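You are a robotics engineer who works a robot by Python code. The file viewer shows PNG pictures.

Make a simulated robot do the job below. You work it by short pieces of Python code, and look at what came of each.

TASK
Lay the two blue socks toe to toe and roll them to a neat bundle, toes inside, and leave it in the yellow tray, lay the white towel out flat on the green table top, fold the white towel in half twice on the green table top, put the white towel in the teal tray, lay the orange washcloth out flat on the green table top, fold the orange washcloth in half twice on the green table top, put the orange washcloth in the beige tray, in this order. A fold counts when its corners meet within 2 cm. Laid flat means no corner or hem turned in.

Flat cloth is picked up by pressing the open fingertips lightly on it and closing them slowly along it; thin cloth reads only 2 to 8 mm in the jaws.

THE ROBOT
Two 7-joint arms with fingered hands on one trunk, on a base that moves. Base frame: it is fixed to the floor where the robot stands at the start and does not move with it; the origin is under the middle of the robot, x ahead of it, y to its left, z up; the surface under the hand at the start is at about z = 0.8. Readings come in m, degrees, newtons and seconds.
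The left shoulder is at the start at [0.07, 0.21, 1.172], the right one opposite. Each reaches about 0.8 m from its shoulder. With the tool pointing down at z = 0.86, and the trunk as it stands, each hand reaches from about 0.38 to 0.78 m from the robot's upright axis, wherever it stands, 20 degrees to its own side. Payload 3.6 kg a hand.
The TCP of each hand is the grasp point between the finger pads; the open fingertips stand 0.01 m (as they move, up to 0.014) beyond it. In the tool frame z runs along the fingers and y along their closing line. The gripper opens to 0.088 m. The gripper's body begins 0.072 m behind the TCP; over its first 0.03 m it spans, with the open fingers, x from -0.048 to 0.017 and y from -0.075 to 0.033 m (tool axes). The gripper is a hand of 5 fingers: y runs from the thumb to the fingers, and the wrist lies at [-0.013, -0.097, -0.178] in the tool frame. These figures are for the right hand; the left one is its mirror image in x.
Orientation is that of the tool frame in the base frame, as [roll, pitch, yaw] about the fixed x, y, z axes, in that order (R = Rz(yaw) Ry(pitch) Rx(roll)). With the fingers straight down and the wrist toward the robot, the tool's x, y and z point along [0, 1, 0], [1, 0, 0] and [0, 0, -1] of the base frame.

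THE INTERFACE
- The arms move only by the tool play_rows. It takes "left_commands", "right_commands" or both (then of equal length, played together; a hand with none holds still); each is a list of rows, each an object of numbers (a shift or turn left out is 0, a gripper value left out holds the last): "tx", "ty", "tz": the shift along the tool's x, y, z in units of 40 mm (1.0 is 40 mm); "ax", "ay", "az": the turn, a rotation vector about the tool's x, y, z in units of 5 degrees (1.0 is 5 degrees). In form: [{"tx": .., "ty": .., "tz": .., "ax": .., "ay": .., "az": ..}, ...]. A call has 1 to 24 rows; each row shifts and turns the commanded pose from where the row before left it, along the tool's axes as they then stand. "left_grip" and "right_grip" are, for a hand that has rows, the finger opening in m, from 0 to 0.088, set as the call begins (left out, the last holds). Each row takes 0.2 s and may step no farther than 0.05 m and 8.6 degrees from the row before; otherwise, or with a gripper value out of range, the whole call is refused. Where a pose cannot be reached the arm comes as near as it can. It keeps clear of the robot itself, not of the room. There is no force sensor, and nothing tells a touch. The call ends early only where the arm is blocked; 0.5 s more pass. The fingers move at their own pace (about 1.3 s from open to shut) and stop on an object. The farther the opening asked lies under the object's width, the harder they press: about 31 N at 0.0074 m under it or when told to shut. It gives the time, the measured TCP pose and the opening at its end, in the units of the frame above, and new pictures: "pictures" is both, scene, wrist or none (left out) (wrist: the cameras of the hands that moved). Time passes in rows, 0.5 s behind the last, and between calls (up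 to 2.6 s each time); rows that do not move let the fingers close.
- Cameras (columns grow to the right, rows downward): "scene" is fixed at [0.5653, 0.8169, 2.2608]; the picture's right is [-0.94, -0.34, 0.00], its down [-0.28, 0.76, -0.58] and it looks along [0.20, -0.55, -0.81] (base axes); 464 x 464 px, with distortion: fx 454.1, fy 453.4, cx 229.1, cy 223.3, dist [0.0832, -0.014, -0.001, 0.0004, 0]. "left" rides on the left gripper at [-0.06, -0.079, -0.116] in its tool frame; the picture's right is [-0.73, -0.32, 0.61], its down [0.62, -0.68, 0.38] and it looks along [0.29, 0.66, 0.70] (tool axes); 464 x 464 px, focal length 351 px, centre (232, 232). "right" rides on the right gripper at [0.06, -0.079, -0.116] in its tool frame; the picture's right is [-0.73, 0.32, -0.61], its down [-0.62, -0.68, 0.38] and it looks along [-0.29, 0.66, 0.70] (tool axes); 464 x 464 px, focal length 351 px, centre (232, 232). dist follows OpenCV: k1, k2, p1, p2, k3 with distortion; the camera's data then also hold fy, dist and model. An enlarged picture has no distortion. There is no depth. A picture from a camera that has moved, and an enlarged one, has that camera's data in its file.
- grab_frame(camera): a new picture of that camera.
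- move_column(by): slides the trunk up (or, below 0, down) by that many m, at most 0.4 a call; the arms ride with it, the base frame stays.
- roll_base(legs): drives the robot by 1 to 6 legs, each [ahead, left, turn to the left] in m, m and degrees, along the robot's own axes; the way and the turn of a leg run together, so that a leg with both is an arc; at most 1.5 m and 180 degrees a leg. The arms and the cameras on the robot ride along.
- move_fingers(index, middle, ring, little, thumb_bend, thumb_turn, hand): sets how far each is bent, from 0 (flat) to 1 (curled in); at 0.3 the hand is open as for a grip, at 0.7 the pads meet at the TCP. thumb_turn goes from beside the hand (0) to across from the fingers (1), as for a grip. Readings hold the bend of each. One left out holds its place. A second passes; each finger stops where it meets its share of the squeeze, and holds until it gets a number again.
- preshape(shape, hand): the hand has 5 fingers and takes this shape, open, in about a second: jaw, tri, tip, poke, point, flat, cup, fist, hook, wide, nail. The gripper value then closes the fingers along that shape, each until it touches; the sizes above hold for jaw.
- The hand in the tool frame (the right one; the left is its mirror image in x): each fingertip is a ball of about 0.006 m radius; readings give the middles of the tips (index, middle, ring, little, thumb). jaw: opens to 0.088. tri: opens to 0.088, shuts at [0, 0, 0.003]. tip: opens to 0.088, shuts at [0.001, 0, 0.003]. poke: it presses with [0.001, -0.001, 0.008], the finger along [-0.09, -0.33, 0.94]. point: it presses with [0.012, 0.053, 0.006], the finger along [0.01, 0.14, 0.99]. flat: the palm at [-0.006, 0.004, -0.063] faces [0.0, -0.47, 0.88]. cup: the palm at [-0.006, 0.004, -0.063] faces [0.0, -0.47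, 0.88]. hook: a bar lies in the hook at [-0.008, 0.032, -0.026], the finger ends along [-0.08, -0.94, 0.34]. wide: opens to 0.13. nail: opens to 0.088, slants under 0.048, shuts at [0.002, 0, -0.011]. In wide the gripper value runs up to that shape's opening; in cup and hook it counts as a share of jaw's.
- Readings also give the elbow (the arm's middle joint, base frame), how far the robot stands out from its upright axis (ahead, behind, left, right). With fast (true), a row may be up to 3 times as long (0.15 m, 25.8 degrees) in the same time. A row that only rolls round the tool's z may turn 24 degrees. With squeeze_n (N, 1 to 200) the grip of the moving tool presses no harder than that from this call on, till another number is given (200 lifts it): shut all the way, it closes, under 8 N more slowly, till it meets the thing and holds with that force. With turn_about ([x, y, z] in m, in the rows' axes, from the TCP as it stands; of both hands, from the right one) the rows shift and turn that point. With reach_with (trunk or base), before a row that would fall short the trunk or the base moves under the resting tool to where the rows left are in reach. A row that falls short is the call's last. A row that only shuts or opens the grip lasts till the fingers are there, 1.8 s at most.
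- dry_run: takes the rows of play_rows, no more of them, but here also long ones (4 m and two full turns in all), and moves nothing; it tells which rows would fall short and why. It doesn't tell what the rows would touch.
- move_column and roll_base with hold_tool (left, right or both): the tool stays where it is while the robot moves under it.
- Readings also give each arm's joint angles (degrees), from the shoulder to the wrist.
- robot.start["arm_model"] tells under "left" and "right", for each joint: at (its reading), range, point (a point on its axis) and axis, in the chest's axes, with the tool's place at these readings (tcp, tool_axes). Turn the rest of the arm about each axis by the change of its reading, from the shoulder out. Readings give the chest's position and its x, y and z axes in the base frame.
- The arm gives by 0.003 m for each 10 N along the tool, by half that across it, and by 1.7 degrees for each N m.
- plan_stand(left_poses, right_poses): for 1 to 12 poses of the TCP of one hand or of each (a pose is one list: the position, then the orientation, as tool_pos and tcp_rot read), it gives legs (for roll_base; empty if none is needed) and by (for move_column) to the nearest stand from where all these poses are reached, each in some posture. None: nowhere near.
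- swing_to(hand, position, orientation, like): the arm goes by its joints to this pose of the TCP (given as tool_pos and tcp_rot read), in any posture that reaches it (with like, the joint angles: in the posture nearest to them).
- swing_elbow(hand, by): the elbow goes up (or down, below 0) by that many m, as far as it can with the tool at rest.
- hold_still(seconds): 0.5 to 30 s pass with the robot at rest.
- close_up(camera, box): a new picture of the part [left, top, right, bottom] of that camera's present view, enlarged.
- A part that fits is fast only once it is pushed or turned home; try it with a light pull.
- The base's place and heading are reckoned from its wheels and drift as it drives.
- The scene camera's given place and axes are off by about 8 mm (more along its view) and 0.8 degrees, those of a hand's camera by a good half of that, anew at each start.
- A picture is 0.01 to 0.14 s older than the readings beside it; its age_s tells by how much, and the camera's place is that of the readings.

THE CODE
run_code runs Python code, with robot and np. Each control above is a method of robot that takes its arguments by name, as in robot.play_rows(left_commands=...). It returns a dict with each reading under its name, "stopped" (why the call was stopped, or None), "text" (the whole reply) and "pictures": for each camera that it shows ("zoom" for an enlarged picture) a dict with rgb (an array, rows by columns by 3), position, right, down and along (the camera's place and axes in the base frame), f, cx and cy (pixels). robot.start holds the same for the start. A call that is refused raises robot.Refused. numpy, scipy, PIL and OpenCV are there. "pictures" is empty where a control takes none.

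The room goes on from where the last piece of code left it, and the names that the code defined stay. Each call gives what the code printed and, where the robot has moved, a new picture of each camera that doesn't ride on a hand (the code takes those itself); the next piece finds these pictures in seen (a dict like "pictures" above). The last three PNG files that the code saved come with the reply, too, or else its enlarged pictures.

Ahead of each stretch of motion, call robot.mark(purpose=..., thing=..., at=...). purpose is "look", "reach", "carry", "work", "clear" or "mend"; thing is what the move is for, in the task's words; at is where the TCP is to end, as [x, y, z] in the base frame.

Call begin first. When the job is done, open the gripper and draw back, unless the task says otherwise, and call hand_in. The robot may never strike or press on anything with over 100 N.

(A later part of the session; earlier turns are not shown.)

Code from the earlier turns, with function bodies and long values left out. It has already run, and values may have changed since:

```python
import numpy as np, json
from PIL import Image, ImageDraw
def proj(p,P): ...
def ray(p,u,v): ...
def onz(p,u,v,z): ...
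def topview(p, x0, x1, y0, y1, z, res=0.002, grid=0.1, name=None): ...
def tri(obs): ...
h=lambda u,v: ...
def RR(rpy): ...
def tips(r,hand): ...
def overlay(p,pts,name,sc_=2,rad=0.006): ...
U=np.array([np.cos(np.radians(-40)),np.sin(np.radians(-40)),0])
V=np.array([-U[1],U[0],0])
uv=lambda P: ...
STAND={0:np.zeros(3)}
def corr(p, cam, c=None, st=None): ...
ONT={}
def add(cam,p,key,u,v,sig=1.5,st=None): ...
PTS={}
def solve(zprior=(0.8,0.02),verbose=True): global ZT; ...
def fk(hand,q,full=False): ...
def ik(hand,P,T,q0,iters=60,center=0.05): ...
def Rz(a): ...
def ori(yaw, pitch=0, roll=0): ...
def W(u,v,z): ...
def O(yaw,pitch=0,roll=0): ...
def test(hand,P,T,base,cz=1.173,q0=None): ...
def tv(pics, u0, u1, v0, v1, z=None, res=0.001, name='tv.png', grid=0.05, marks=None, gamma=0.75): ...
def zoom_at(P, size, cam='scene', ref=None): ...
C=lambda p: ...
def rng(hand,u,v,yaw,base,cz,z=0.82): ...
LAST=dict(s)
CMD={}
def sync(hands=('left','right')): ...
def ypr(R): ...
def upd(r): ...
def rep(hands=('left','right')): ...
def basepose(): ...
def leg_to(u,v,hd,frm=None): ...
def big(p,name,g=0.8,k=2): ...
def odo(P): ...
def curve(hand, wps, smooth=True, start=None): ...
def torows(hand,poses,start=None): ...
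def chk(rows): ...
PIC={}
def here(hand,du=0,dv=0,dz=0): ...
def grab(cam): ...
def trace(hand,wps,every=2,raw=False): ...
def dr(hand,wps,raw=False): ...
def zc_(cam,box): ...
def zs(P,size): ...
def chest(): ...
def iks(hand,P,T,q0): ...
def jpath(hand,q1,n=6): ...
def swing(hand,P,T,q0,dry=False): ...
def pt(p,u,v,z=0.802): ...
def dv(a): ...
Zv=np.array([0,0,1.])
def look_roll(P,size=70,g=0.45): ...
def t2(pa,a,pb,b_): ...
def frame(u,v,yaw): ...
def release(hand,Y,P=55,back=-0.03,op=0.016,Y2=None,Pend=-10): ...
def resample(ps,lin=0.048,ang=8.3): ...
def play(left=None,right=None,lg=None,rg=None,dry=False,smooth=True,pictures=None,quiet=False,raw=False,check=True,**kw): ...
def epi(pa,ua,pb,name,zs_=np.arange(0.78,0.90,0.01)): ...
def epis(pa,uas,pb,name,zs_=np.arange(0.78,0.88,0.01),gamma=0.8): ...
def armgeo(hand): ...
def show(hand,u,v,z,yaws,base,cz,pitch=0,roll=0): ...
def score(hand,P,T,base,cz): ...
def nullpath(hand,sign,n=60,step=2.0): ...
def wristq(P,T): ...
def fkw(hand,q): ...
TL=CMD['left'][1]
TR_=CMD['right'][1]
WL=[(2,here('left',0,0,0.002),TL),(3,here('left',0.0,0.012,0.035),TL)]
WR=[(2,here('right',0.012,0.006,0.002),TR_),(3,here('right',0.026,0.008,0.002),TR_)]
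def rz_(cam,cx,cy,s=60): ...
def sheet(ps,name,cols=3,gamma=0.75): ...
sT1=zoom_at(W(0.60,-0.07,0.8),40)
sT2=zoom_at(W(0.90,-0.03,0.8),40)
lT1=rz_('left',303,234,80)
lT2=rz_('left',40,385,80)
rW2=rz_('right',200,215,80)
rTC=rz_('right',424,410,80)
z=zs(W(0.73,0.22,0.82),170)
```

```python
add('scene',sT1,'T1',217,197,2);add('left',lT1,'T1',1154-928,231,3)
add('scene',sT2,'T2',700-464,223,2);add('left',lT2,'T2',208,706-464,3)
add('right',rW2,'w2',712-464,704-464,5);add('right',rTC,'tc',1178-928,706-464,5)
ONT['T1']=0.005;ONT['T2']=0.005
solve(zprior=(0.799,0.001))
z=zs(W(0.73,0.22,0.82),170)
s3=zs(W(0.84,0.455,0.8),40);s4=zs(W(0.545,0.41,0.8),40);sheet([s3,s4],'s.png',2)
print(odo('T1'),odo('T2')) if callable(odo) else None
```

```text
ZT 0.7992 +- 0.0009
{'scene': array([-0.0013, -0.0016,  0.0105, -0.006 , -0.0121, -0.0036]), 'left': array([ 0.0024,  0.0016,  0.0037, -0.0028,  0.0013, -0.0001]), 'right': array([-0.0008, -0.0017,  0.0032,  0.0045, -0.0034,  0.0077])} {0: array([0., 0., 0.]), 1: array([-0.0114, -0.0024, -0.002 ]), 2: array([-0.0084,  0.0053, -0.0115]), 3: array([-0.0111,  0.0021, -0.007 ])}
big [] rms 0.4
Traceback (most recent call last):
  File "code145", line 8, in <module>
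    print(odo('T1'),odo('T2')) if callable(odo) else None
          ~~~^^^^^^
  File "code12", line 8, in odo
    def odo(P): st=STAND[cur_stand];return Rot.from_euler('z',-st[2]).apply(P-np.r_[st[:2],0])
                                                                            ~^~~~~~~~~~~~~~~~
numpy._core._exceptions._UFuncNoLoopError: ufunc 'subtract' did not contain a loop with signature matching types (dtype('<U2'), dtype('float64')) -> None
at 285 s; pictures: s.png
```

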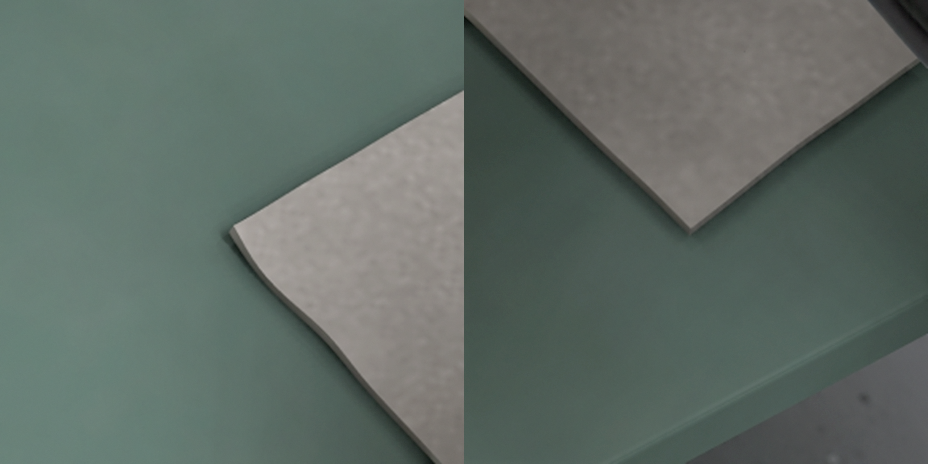

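```python
T1=odo(PTS['T1']);T2=odo(PTS['T2']);T3=onz(s3,235,227,0.807);T4=onz(s4,690-464,228,0.8045)
for P in (T1,T2,T3,T4):print(uv(P))
d=lambda a,b:round(float(np.linalg.norm((a-b)[:2])),4)
print(d(T1,T2),d(T2,T3),d(T3,T4),d(T4,T1),d(T1,T3),d(T2,T4))
hd_=lambda a,b:round(float(np.degrees(np.arctan2((b-a)@V,(b-a)@U))),1)
print(hd_(T1,T2),hd_(T4,T3),hd_(T1,T4),hd_(T2,T3))
rep()
```

```text
[ 0.611 -0.071  0.804]
[ 0.9   -0.033  0.805]
[0.839 0.456 0.807]
[0.546 0.412 0.804]
0.2909 0.4926 0.2969 0.488 0.5745 0.5687
7.6 8.4 97.7 97.0
t 285.4 stopped None base [ 0.281  0.188 14.3  ] chest z 1.17
  left [ 0.6211 -0.0177  0.8684] [-72.5  -0.1  -0.3] err mm [-2.9  0.3  1.4] w 0.035 q [61, -14, -90, 89, 51, -61, 17] elb [0.566 0.371 1.026] bend [0.54, 0.54, 0.54, 0.54, 0.54, 1.0] tipz [0.8657 0.8651 0.8681 0.8778 0.8661]
  right [ 0.8784 -0.0028  0.8602] [ 34.9 -17.9   4.9] err mm [2.4 1.2 0.2] w 0.0446 q [94, 74, -126, 102, 25, -5, 67] elb [ 0.573 -0.254  1.157] bend [0.5, 0.49, 0.5, 0.5, 0.49, 1.0] tipz [0.8665 0.8663 0.8675 0.8751 0.8486]
at 285 s; pictures: none, as the robot has not moved
```

```python
ea=dv(8);eb=dv(97.5)
fl=lambda P,z:np.r_[P[:2],z]
sa=0.035
PL0=fl(T1+sa*eb+0.018*ea,0.811);PR0=fl(T2+sa*eb-0.020*ea,0.811)
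PL1=fl(T4-sa*eb+0.020*ea,0.811);PR1=fl(T3-sa*eb-0.022*ea,0.811)
print(uv(PL0),uv(PR0),uv(PL1),uv(PR1),d(PL0,PR0),d(PL1,PR1))
TL=O(-82.5);TRr=O(92)
def arc(P0,P1,prof):
    return [(n,P0+(P1-P0)*a+hh*Zv) for n,a,hh in prof]
prof=[(2,0.01,0.025),(3,0.17,0.11),(4,0.5,0.18),(3,0.76,0.135),(3,0.92,0.065),(2,0.97,0.03)]
WLh=[(8,fl(PL0,0.828),TL)];WRh=[(8,fl(PR0,0.828),TRr)]
WL=WLh+[(2,PL0,TL)]+[(n,P,TL) for n,P in arc(PL0,PL1,prof)]
WR=WRh+[(2,PR0,TRr)]+[(n,P,TRr) for n,P in arc(PR0,PR1,prof)]
play(left=WL,right=WR,dry=True)
trace('left',WL,3);trace('right',WR,3)
```

```text
[ 0.624 -0.034  0.811] [ 0.875 -0.001  0.811] [0.57  0.38  0.811] [0.822 0.418 0.811] 0.253 0.2549
27 rows: every row is in reach
3 [ 63. -17. -93.  84.  56. -56.  13.] 0.0 0.0 elb [0.569 0.359 1.037] wr [0.613 0.07  1.035]
6 [ 60. -18. -93.  80.  58. -54.   5.] 0.0 0.0 elb [0.562 0.351 1.026] wr [0.62  0.065 1.019]
9 [ 56. -18. -92.  76.  58. -53.  -3.] 0.0 0.0 elb [0.551 0.347 1.01 ] wr [0.624 0.064 0.996]
12 [ 57. -17. -91.  79.  58. -55.  -1.] 0.0 0.0 elb [0.557 0.353 1.017] wr [0.624 0.068 1.014]
15 [ 74.  -5. -90. 100.  68. -57.  10.] 0.0 0.0 elb [0.592 0.426 1.086] wr [0.615 0.134 1.099]
18 [ 87.  14. -89. 119.  81. -55.  11.] 0.0 0.0 elb [0.58  0.527 1.157] wr [0.602 0.235 1.162]
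21 [ 86.  37. -92. 131.  86. -52.  -2.] 0.0 0.0 elb [0.511 0.629 1.152] wr [0.587 0.346 1.144]
24 [ 75.  53. -94. 132.  86. -49. -22.] 0.0 0.0 elb [0.433 0.68  1.114] wr [0.576 0.428 1.077]
27 [ 63.  59. -91. 127.  85. -47. -36.] 0.0 0.0 elb [0.395 0.689 1.086] wr [0.572 0.466 1.019]
3 [  95.   69. -128.   90.  -29.   20.  109.] 0.0 0.0 elb [ 0.596 -0.235  1.164] wr [ 0.815 -0.12   1.007]
6 [  77.   64. -101.   77.  -46.   45.  104.] 0.0 0.0 elb [ 0.614 -0.214  1.127] wr [ 0.862 -0.113  1.009]
9 [ 72.  56. -95.  67. -51.  59.  94.] 0.0 0.0 elb [ 0.635 -0.186  1.107] wr [ 0.891 -0.098  0.996]
12 [ 73.  58. -93.  69. -53.  60.  97.] 0.0 0.0 elb [ 0.633 -0.19   1.113] wr [ 0.891 -0.093  1.014]
15 [ 85.  57. -95.  82. -58.  60. 116.] 0.0 0.0 elb [ 0.642 -0.186  1.149] wr [ 0.882 -0.026  1.099]
18 [ 95.  47. -99.  86. -60.  58. 132.] 0.0 0.0 elb [ 0.672 -0.139  1.186] wr [0.869 0.076 1.162]
21 [  96.   30. -105.   81.  -60.   48.  141.] 0.0 0.0 elb [ 0.7   -0.055  1.192] wr [0.855 0.188 1.144]
24 [  89.   15. -107.   68.  -61.   42.  141.] 0.0 0.0 elb [0.705 0.026 1.157] wr [0.845 0.271 1.077]
27 [  80.    6. -105.   54.  -64.   41.  137.] 0.0 0.0 elb [0.692 0.073 1.11 ] wr [0.84  0.309 1.019]
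at 285 s; pictures: scene
```

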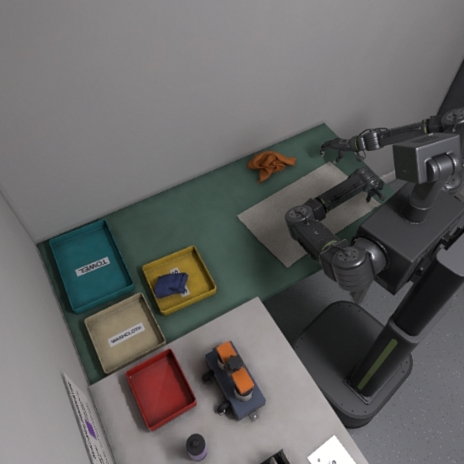

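```python
WRh=[(3,W(0.878,-0.002,0.852),O(42,-2,-3)),(6,fl(PR0,0.828),TRr)]
WLh=[(9,fl(PL0,0.828),TL)]
trace('right',WRh,1)
robot.hold_still(seconds=1.0)
robot.mark(purpose='reach',thing='white towel',at=[float(x) for x in PR0])
play(left=WLh,right=WRh,lg=0.04,rg=0.04,pictures='wrist')
big(PIC['left'],'l.png');big(PIC['right'],'r.png')
```

```text
1 [ 106.   69. -142.  101.   44.   -5.   51.] 0.0 0.0 elb [ 0.592 -0.238  1.184] wr [ 0.781 -0.098  1.009]
2 [  94.   71. -123.   99.   75.  -17.   14.] 0.0 0.0 elb [ 0.589 -0.24   1.163] wr [ 0.793 -0.087  1.019]
3 [  85.   70. -110.   98.   77.  -27.    7.] 0.0 0.0 elb [ 0.593 -0.236  1.148] wr [ 0.804 -0.073  1.027]
4 [  79.   69. -102.   94.   92.  -30.  -17.] 0.0 0.0 elb [ 0.593 -0.235  1.137] wr [ 0.817 -0.083  1.024]
5 [ 73.  68. -95.  89. 104. -35. -36.] 0.0 0.0 elb [ 0.596 -0.231  1.126] wr [ 0.831 -0.09   1.022]
6 [ 68.  66. -88.  84. 111. -42. -50.] 0.0 0.0 elb [ 0.601 -0.224  1.114] wr [ 0.846 -0.095  1.018]
7 [ 65.  63. -82.  79. 115. -49. -62.] 0.0 0.0 elb [ 0.607 -0.215  1.103] wr [ 0.861 -0.098  1.015]
8 [ 62.  60. -78.  74. 117. -57. -72.] 0.0 0.0 elb [ 0.615 -0.203  1.093] wr [ 0.876 -0.099  1.011]
9 [ 62.  57. -77.  68. 118. -64. -81.] 0.0 0.0 elb [ 0.625 -0.19   1.086] wr [ 0.891 -0.098  1.006]
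t 288.9 stopped None base [ 0.281  0.188 14.3  ] chest z 1.1674
  left [ 0.6224 -0.0342  0.8296] [-82.7  -0.1  -0.2] err mm [-1.9 -0.1  1.6] w 0.0386 q [58, -18, -93, 79, 59, -54, 0] elb [0.559 0.349 1.02 ] bend [0.52, 0.52, 0.52, 0.52, 0.52, 1.0] tipz [0.8276 0.826  0.8294 0.8399 0.8265]
  right [ 8.780e-01 -1.000e-04  8.267e-01] [91.8 -0.2  0. ] err mm [ 2.8  1.1 -1.3] w 0.0395 q [81, 57, -107, 69, 136, -56, -87] elb [ 0.64  -0.184  1.127] bend [0.53, 0.52, 0.52, 0.52, 0.51, 1.0] tipz [0.8238 0.8234 0.8266 0.8373 0.8244]
at 289 s; pictures: scene, l.png, r.png
```

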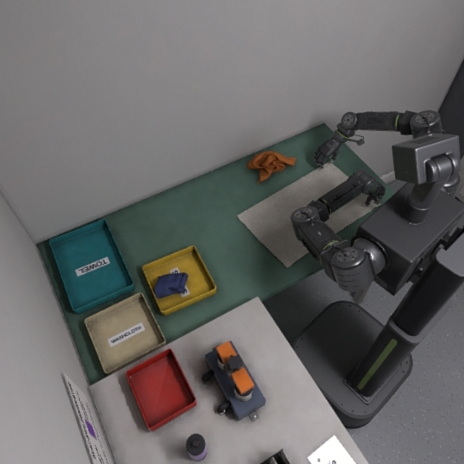

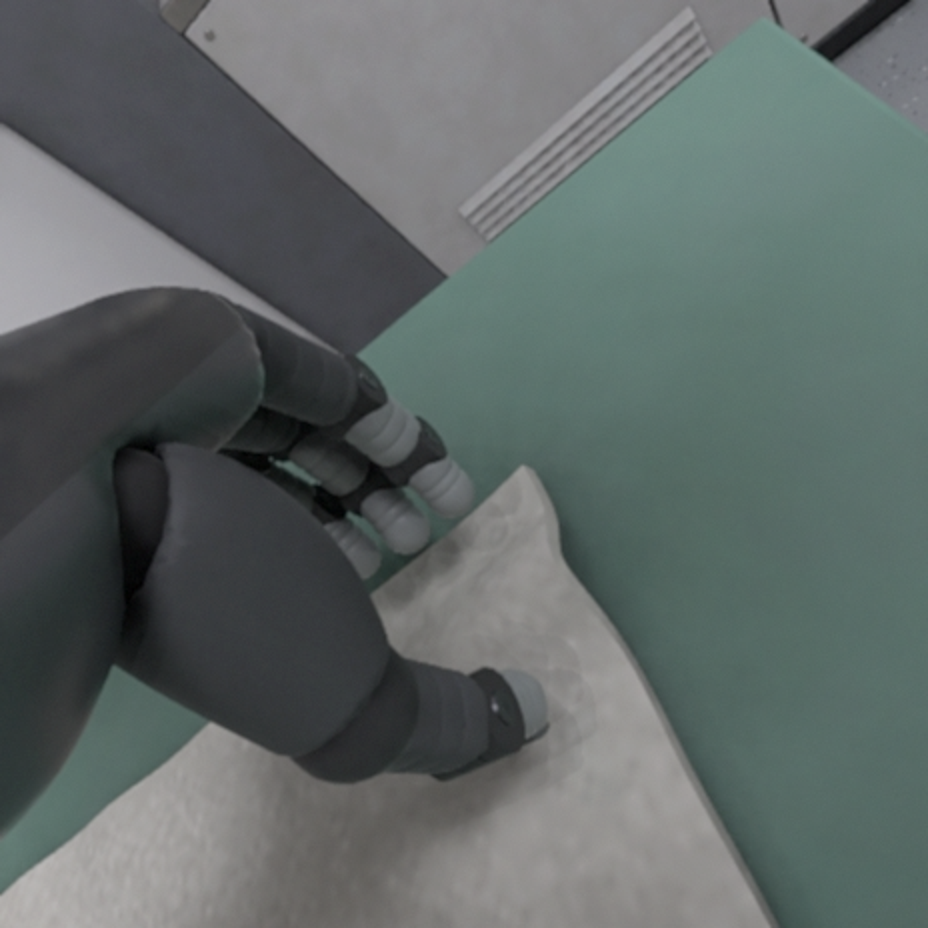

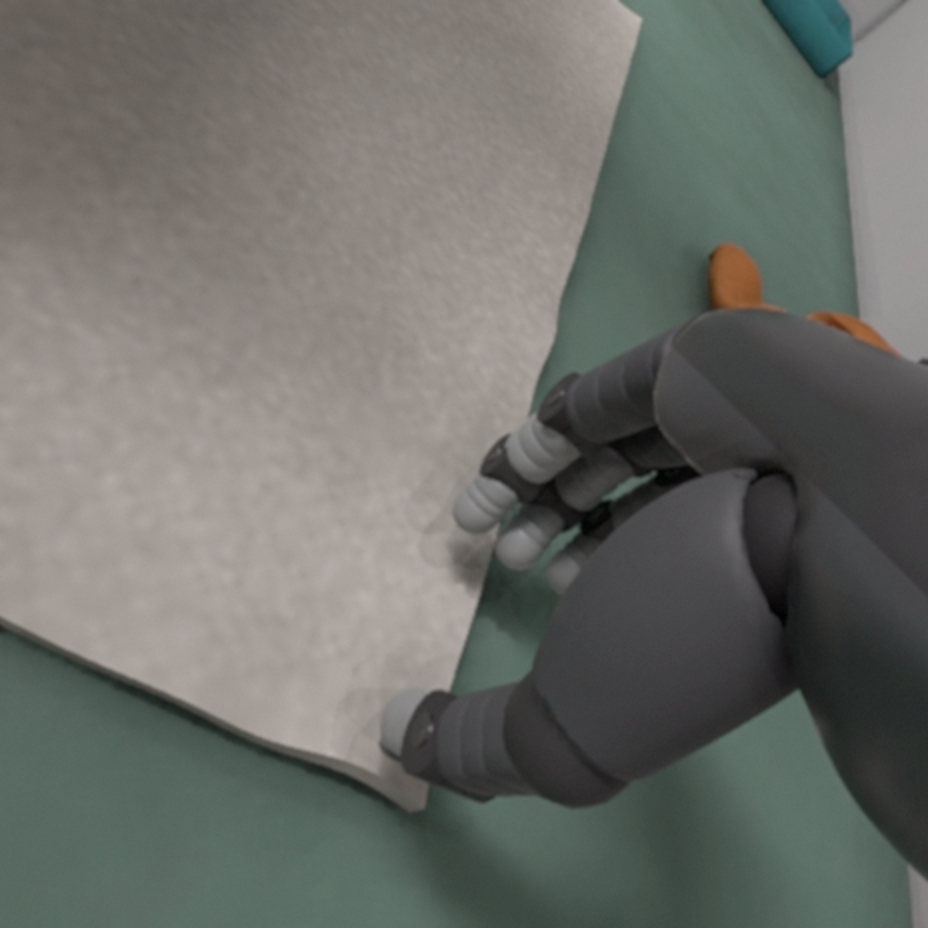

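```python
print(pt(PIC['left'],524,466,0.804),pt(PIC['right'],424,808,0.804))
def err(hand): return np.array(LAST[hand+'_tool_pos'])-CMD[hand][0]
ZP=0.8115
PLc=fl(PL0,ZP)-err('left');PRc=fl(PR0,ZP)-0.002*ea-err('right')
play(left=[(2,PLc,TL)],right=[(2,PRc,TRr)])
play(left=[(8,PLc,TL)],right=[(8,PRc,TRr)],lg=0,rg=0,squeeze_n=7,pictures='wrist')
print(LAST['left_fingertips'],LAST['right_fingertips'])
zl=zc_('left',[150,190,350,390]);big(zl,'l.png');zr=zc_('right',[114,190,314,390]);big(zr,'r.png')
```

```text
[ 0.609 -0.071] [ 0.898 -0.03 ]
t 290.0 stopped None base [ 0.281  0.188 14.3  ] chest z 1.1678
  left [ 0.6228 -0.0344  0.8133] [-82.7  -0.2  -0.3] err mm [-3.4 -0.3  3.4] w 0.039 q [56, -18, -93, 76, 58, -53, -3] elb [0.551 0.347 1.007] bend [0.52, 0.52, 0.52, 0.52, 0.52, 1.0] tipz [0.8103 0.8097 0.8131 0.8236 0.8101]
  right [ 0.8737 -0.0012  0.8139] [91.7 -0.1  0. ] err mm [3.3 1.3 1.1] w 0.0399 q [79, 56, -107, 68, 136, -54, -89] elb [ 0.639 -0.185  1.122] bend [0.52, 0.52, 0.52, 0.52, 0.51, 1.0] tipz [0.8114 0.8105 0.8137 0.8244 0.8117]
t 292.3 stopped None base [ 0.281  0.188 14.3  ] chest z 1.1683
  left [ 0.6228 -0.0348  0.8137] [-82.7  -0.2  -0.2] err mm [-3.5 -0.8  3.8] w 0.0 q [56, -18, -93, 76, 58, -53, -3] elb [0.549 0.349 1.008] bend [0.69, 0.71, 0.72, 0.72, 0.7, 1.0] tipz [0.8099 0.8096 0.813  0.823  0.8102]
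  right [8.734e-01 2.000e-04 8.134e-01] [91.7 -0.1  0. ] err mm [3.1 2.7 0.6] w 0.0 q [79, 56, -107, 68, 136, -54, -88] elb [ 0.639 -0.185  1.122] bend [0.69, 0.71, 0.72, 0.72, 0.7, 1.0] tipz [0.8098 0.8095 0.8134 0.8237 0.8088]
[[-0.0042, 0.0032, 0.0038], [0.0083, 0.0031, 0.0041], [0.0232, -0.0017, 0.0006], [0.0356, 0.0003, -0.0094], [0.0009, -0.0121, 0.0035]] [[0.0043, 0.0032, 0.0036], [-0.0095, 0.0021, 0.0039], [-0.023, -0.0022, 0.0], [-0.0369, 0.0014, -0.0103], [-0.0005, -0.0131, 0.0046]]
at 293 s; pictures: scene, l.png, r.png
```

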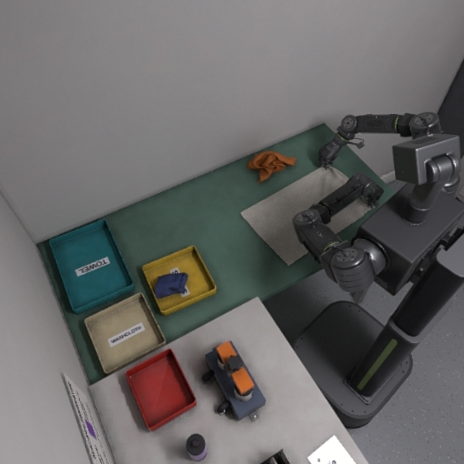

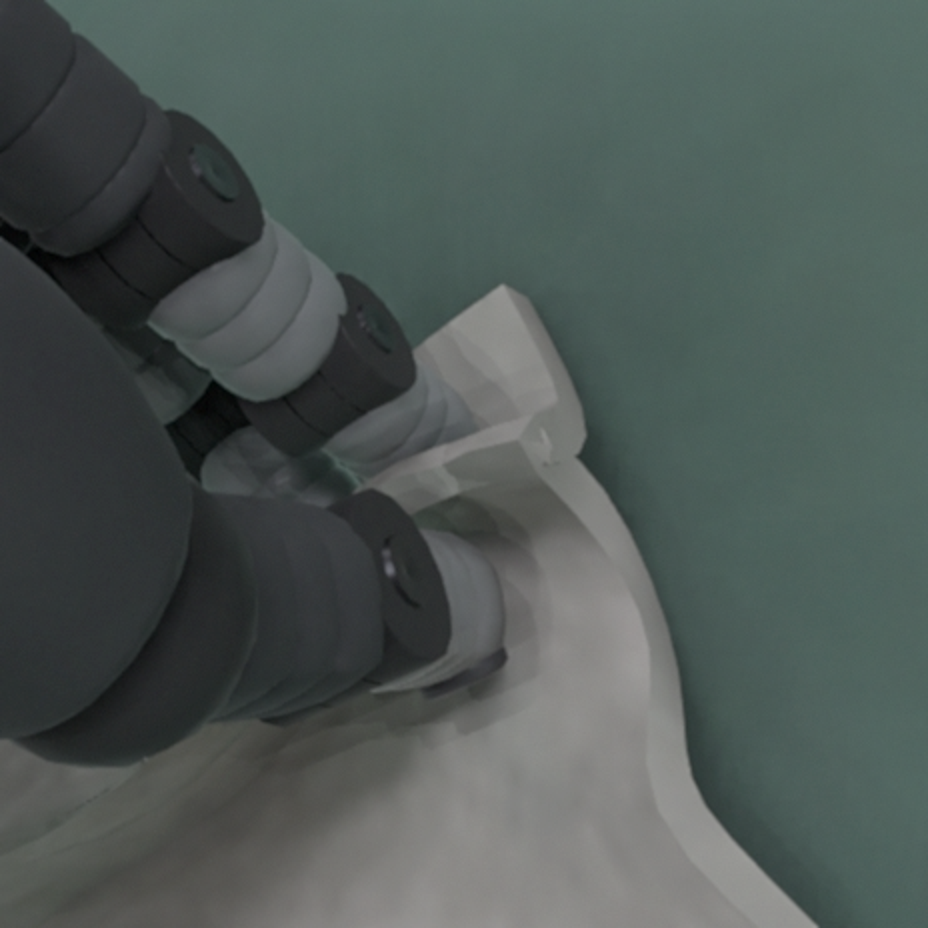

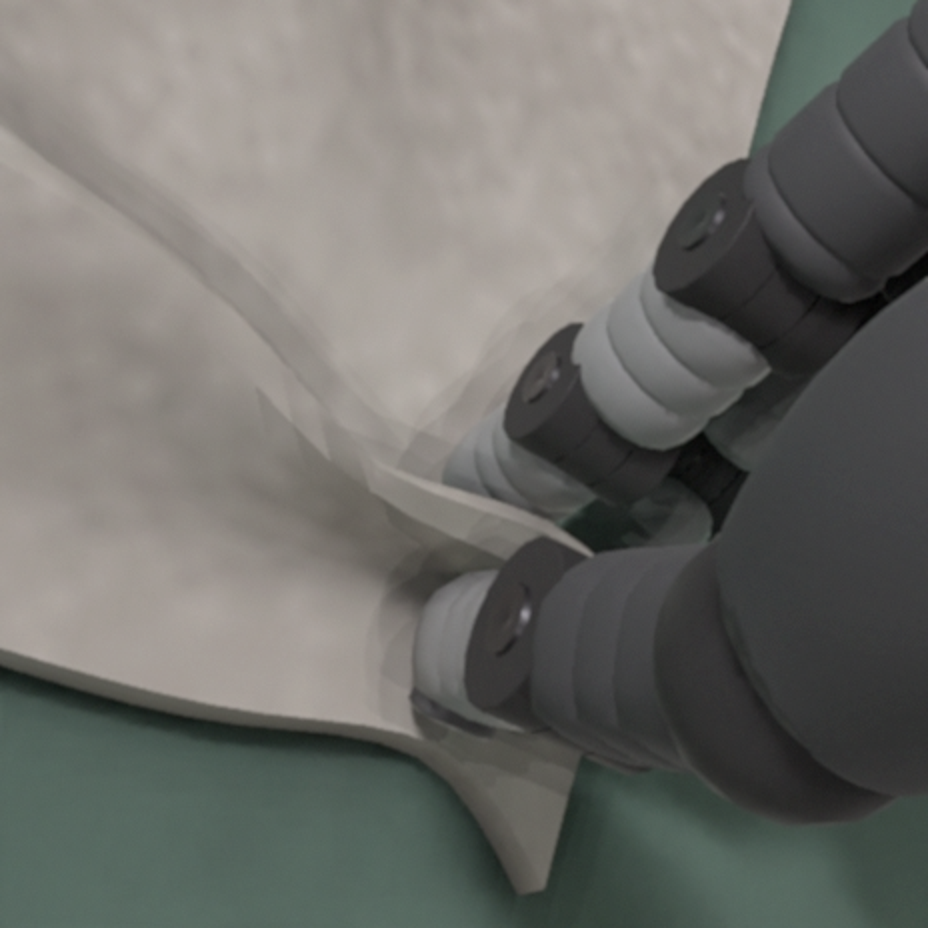

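```python
s3=zs(W(0.84,0.44,0.8),40);s4=zs(W(0.545,0.40,0.8),40);sheet([s3,s4],'s.png',2)
z=zs(W(0.73,0.22,0.82),170)
tv([z],0.5,0.98,-0.15,0.52,z=0.804,res=0.0007,grid=0.05,name='tv.png')
```

```text
at 293 s; pictures: s.png, tv.png
```

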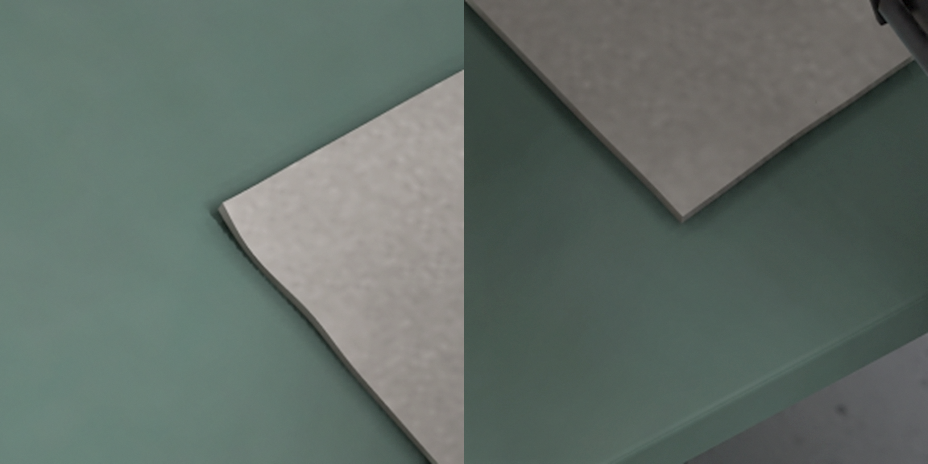

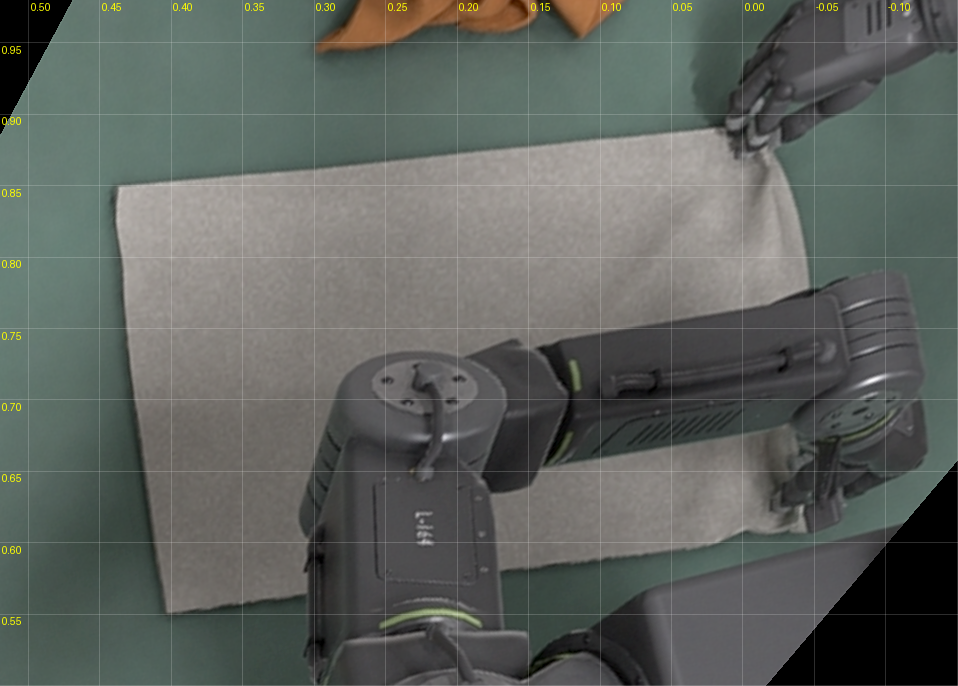

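```python
T3=onz(s3,224,203,0.807);T4=onz(s4,682-464,216,0.8045);print(uv(T3),uv(T4),hd_(T4,T3))
ea=dv(hd_(T4,T3));eb=dv(hd_(T4,T3)+90)
PL0=np.array(LAST['left_tool_pos']);PR0=np.array(LAST['right_tool_pos'])
PL1=fl(T4-0.058*eb+0.019*ea,0.812);PR1=fl(T3-0.058*eb-0.024*ea,0.812)
print(uv(PL1),uv(PR1),d(PL0,PR0),d(PL1,PR1),d(PL0,PL1),d(PR0,PR1))
robot.mark(purpose='work',thing='white towel',at=[float(x) for x in PR1+0.03*Zv])
prof1=[(2,0.0,0.004),(2,0.02,0.03),(3,0.19,0.11),(4,0.5,0.175)]
play(left=[(n,P,TL) for n,P in arc(PL0,PL1,prof1)],right=[(n,P,TRr) for n,P in arc(PR0,PR1,prof1)],lg=0,rg=0,squeeze_n=14,pictures='wrist')
z=zs(W(0.73,0.22,0.85),170); big(z,'z.png');big(PIC['left'],'l.png');big(PIC['right'],'r.png')
```

```text
[0.847 0.438 0.807] [0.551 0.403 0.804] 6.6
[0.576 0.348 0.812] [0.83  0.377 0.812] 0.2531 0.2551 0.3857 0.3797
t 295.5 stopped None base [ 0.281  0.188 14.3  ] chest z 1.1661
  left [0.5982 0.1563 0.9906] [-82.7  -0.2  -0.2] err mm [-1.3 -0.3  2.7] w 0.0 q [78, 16, -79, 123, 79, -66, 8] elb [0.567 0.539 1.106] bend [0.7, 0.7, 0.72, 0.72, 0.7, 1.0] tipz [0.9873 0.9868 0.9899 0.9999 0.987 ]
  right [0.854  0.1889 0.9847] [91.7  0.  -0.1] err mm [ 2.4  0.1 -3. ] w 0.0 q [103, 43, -110, 86, 128, -52, -49] elb [ 0.676 -0.126  1.212] bend [0.7, 0.7, 0.72, 0.72, 0.7, 1.0] tipz [0.9817 0.9795 0.9847 0.9951 0.9808]
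at 296 s; pictures: scene, z.png, l.png, r.png
```

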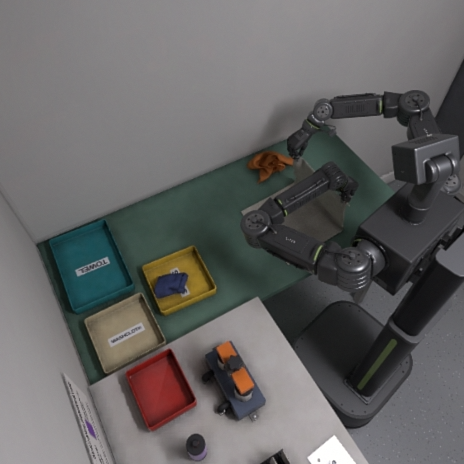

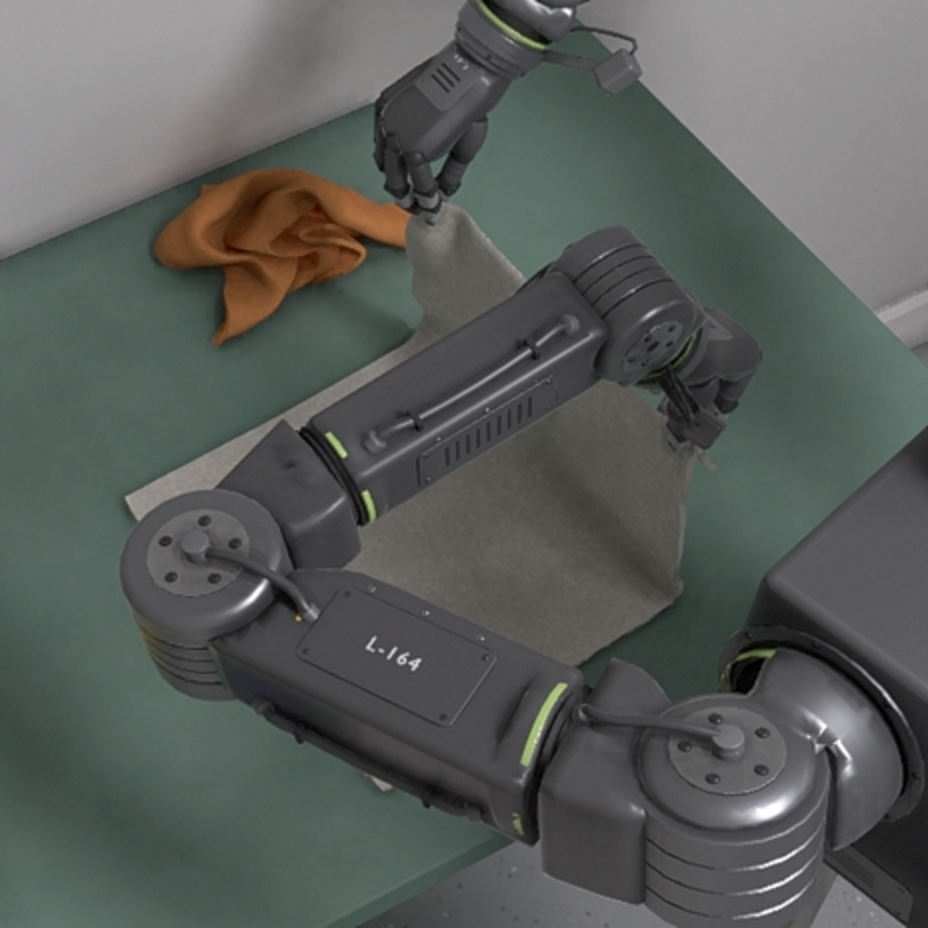

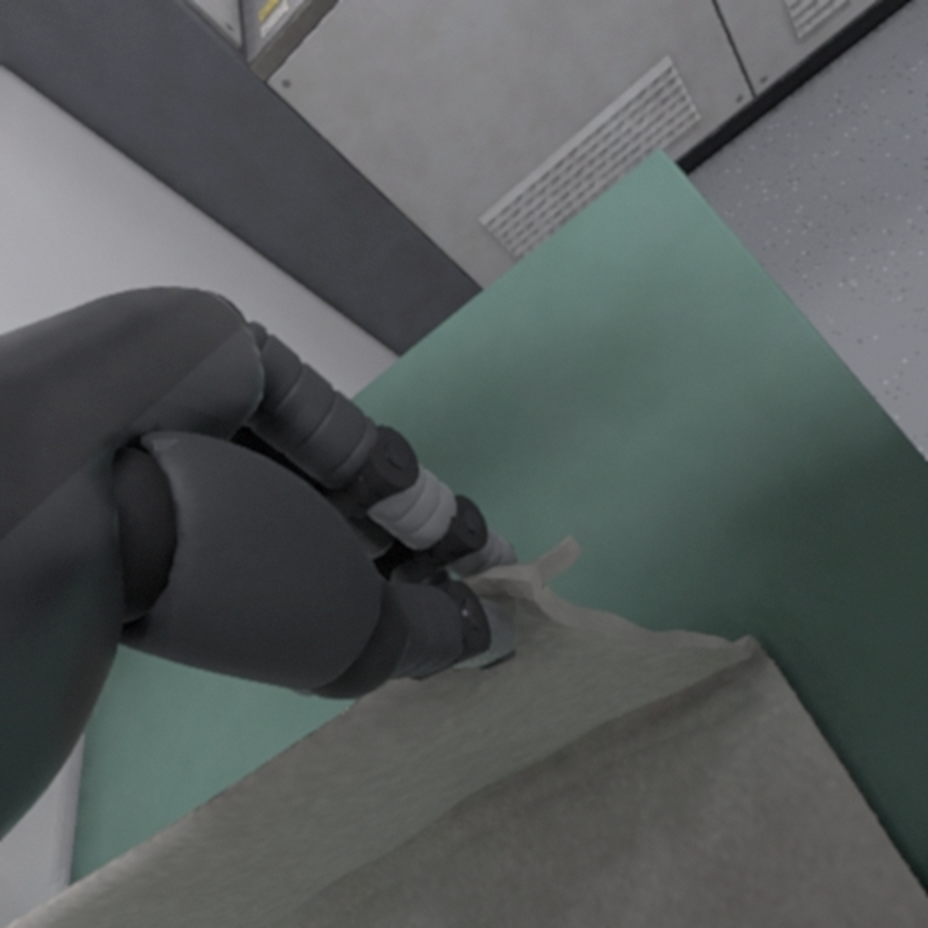

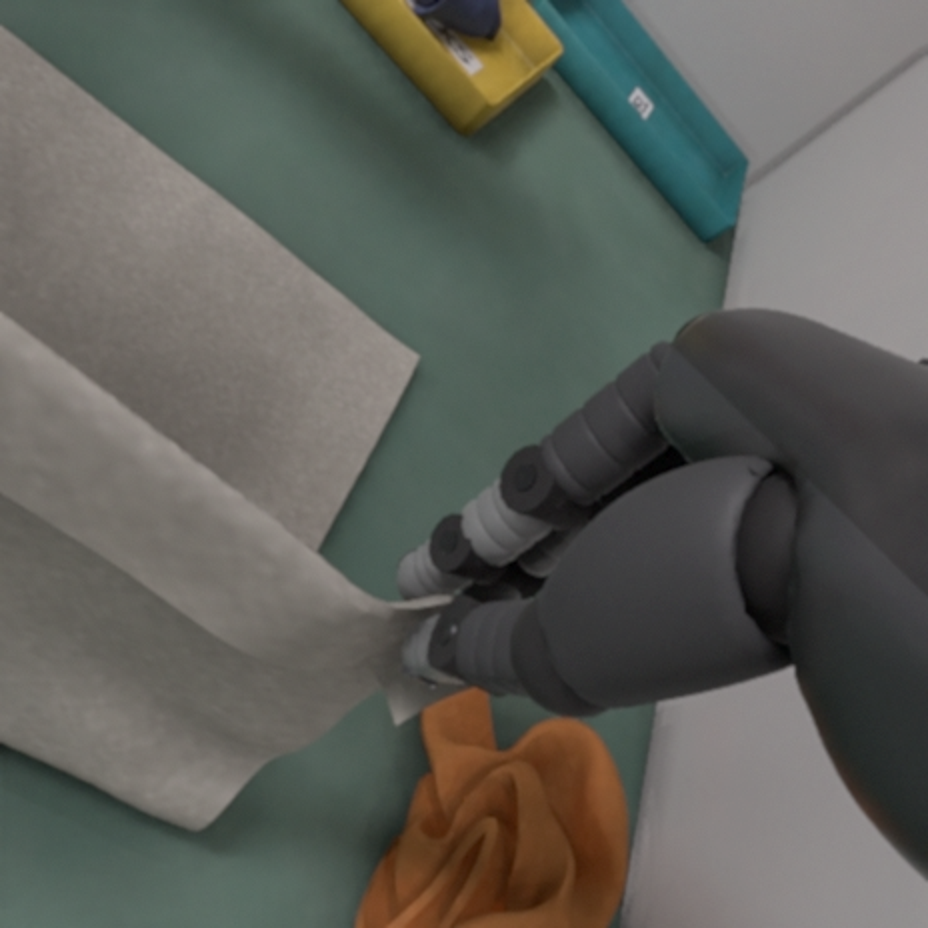

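```python
print(pt(PIC['left'],755,645,0.812),pt(PIC['right'],200,828,0.812),pt(PIC['right'],420,355,0.807),pt(z,127,497,0.807),pt(z,386,790,0.8045))
PL1=fl(T4-0.058*eb+0.021*ea,0.812)+W(0.002,0,-0.002);PR1=fl(T3-0.058*eb-0.026*ea,0.812)+W(-0.002,0,0.002)
prof2=[(3,0.74,0.14),(3,0.91,0.08),(3,1.0,0.032)]
play(left=[(n,P,TL) for n,P in arc(PL0,PL1,prof2)],right=[(n,P,TRr) for n,P in arc(PR0,PR1,prof2)],pictures='wrist')
z=zs(W(0.71,0.28,0.82),130); big(z,'z.png');big(PIC['left'],'l.png');big(PIC['right'],'r.png')
```

```text
[0.582 0.135] [0.879 0.161] [0.848 0.436] [0.85 0.43] [0.553 0.401]
t 301.5 stopped None base [ 0.281  0.188 14.3  ] chest z 1.1667
  left [0.5807 0.3478 0.8445] [-82.7  -0.2  -0.3] err mm [ 0.5 -0.4  2.5] w 0.0 q [59, 54, -85, 127, 82, -51, -31] elb [0.405 0.679 1.064] bend [0.7, 0.7, 0.72, 0.72, 0.7, 1.0] tipz [0.8412 0.8407 0.8438 0.8537 0.8409]
  right [0.8261 0.3795 0.8437] [91.7  0.   0. ] err mm [ 0.5  2.4 -2.3] w 0.0 q [86, 11, -112, 63, 123, -36, -43] elb [0.702 0.046 1.133] bend [0.7, 0.7, 0.72, 0.72, 0.7, 1.0] tipz [0.8407 0.8385 0.8437 0.854  0.8398]
at 302 s; pictures: scene, z.png, l.png, r.png
```

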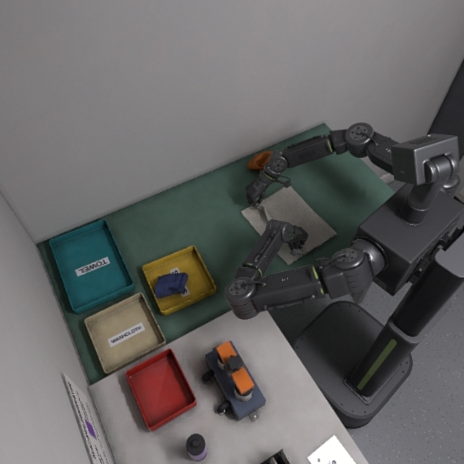

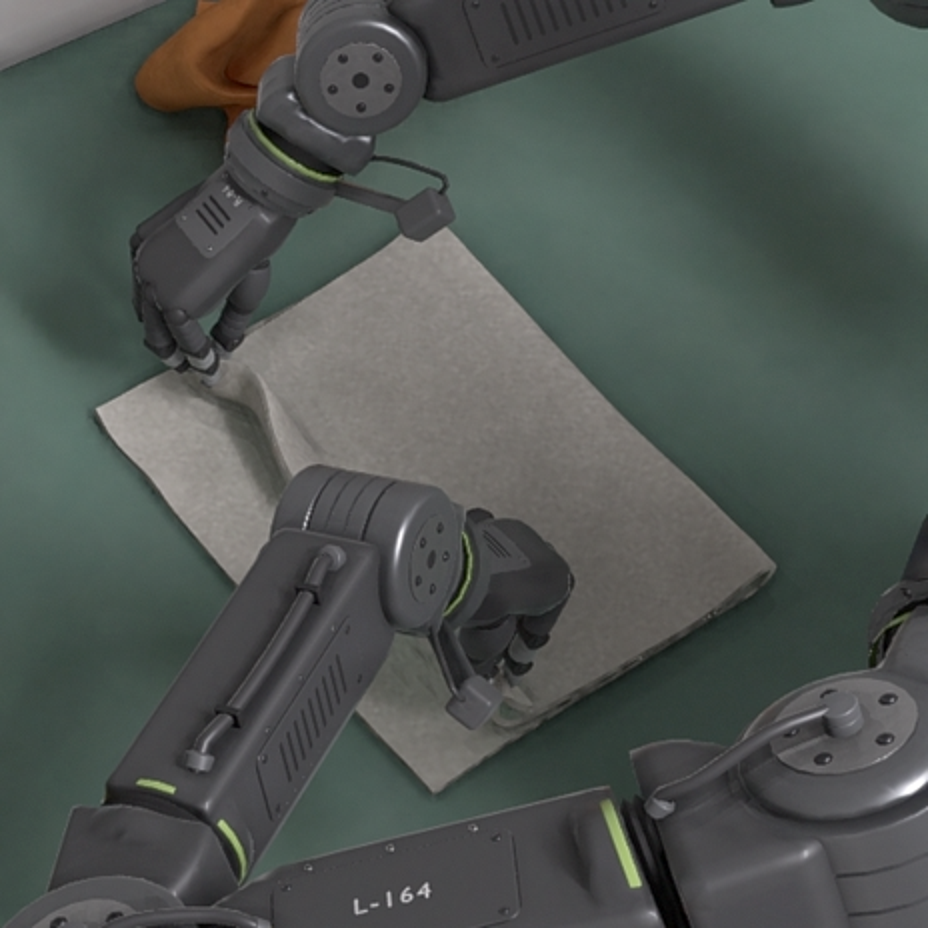

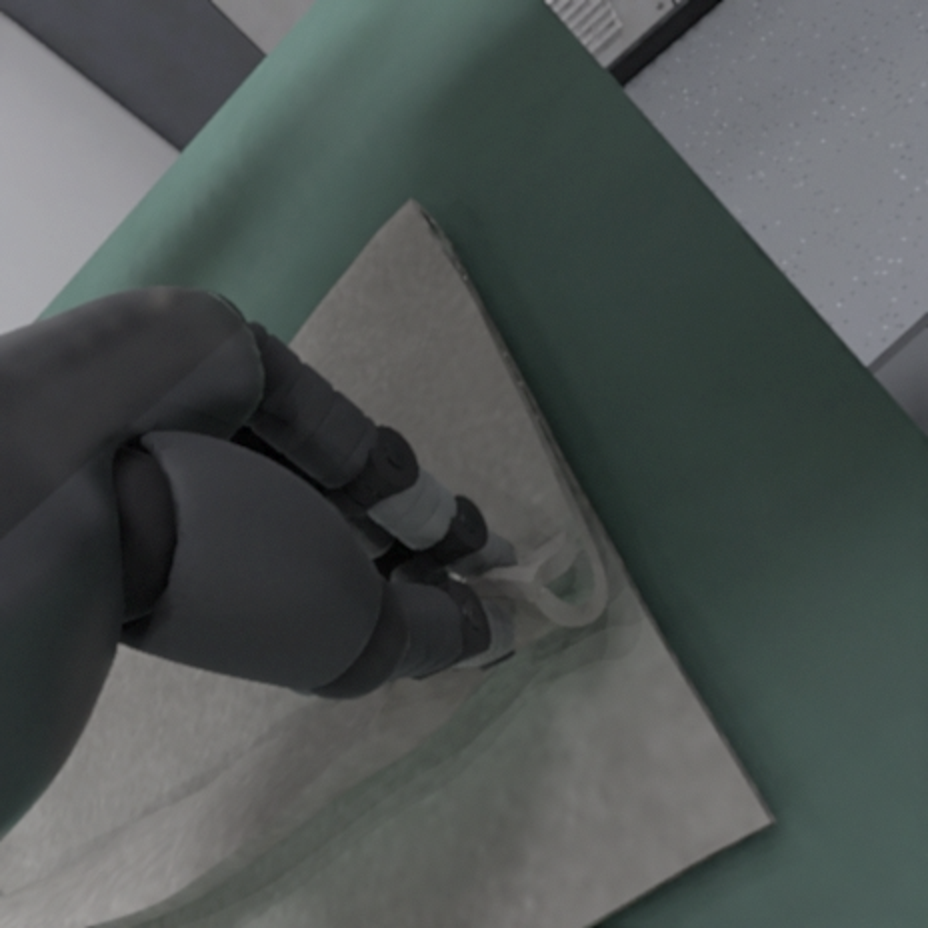

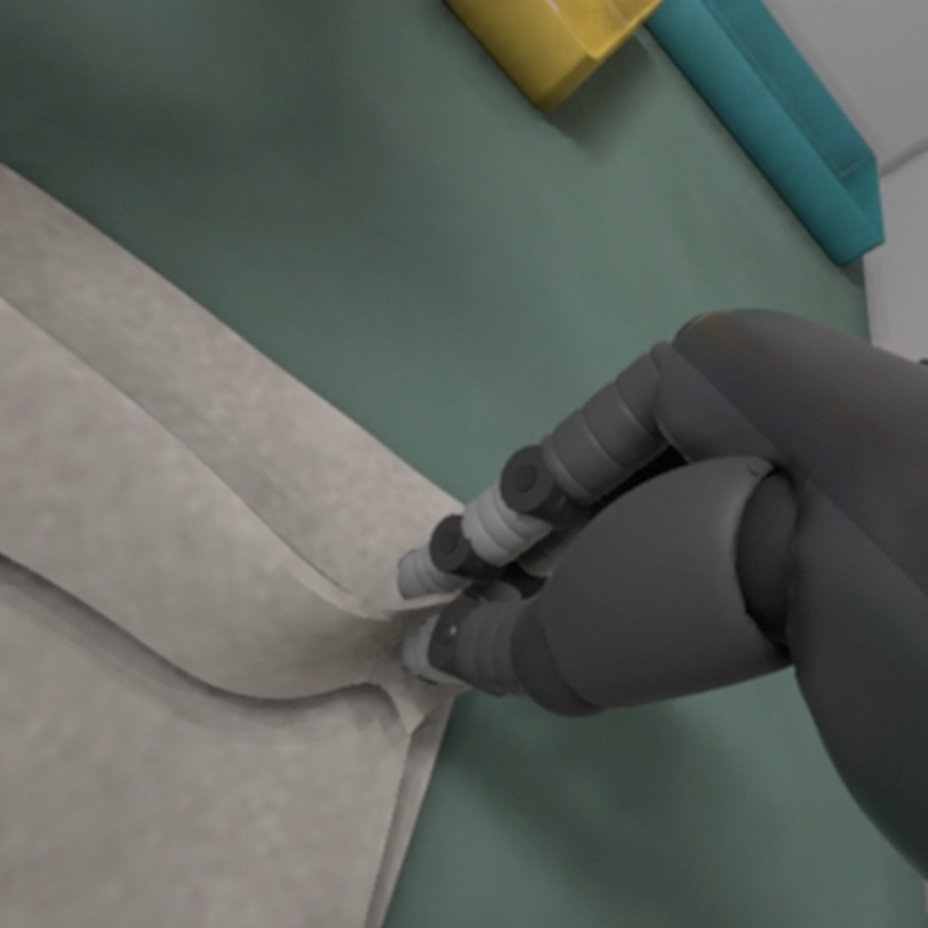

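```python
pl=PIC['left'];pr=PIC['right']
print('T4',pt(pl,774,820,0.8045),pt(z,433,792,0.8045),'T3',pt(z,97,411,0.807))
print('near fold',t2(pl,(414,201),z,(775,567)),pt(z,775,567,0.812))
for q in [(450,232),(600,397),(775,567)]:
    P=onz(z,*h(*q),0.813);print(uv(P),(T4-P)@eb)
sN=zs(W(0.57,0.25,0.81),60);big(sN,'sN.png',0.6)
zl=zc_('left',[200,220,340,360]);big(zl,'l.png',0.55)
zr=zc_('right',[130,250,270,390]);big(zr,'r.png',0.7)
```

```text
T4 [0.553 0.402] [0.554 0.403] T3 [0.849 0.433]
near fold (array([0.574, 0.174, 0.819]), 0.0001) [0.577 0.17 ]
[0.857 0.193 0.813] 0.24437298791929749
[0.716 0.186 0.813] 0.23458472268102717
[0.577 0.171 0.813] 0.23408163976066249
at 303 s; pictures: sN.png, l.png, r.png
```

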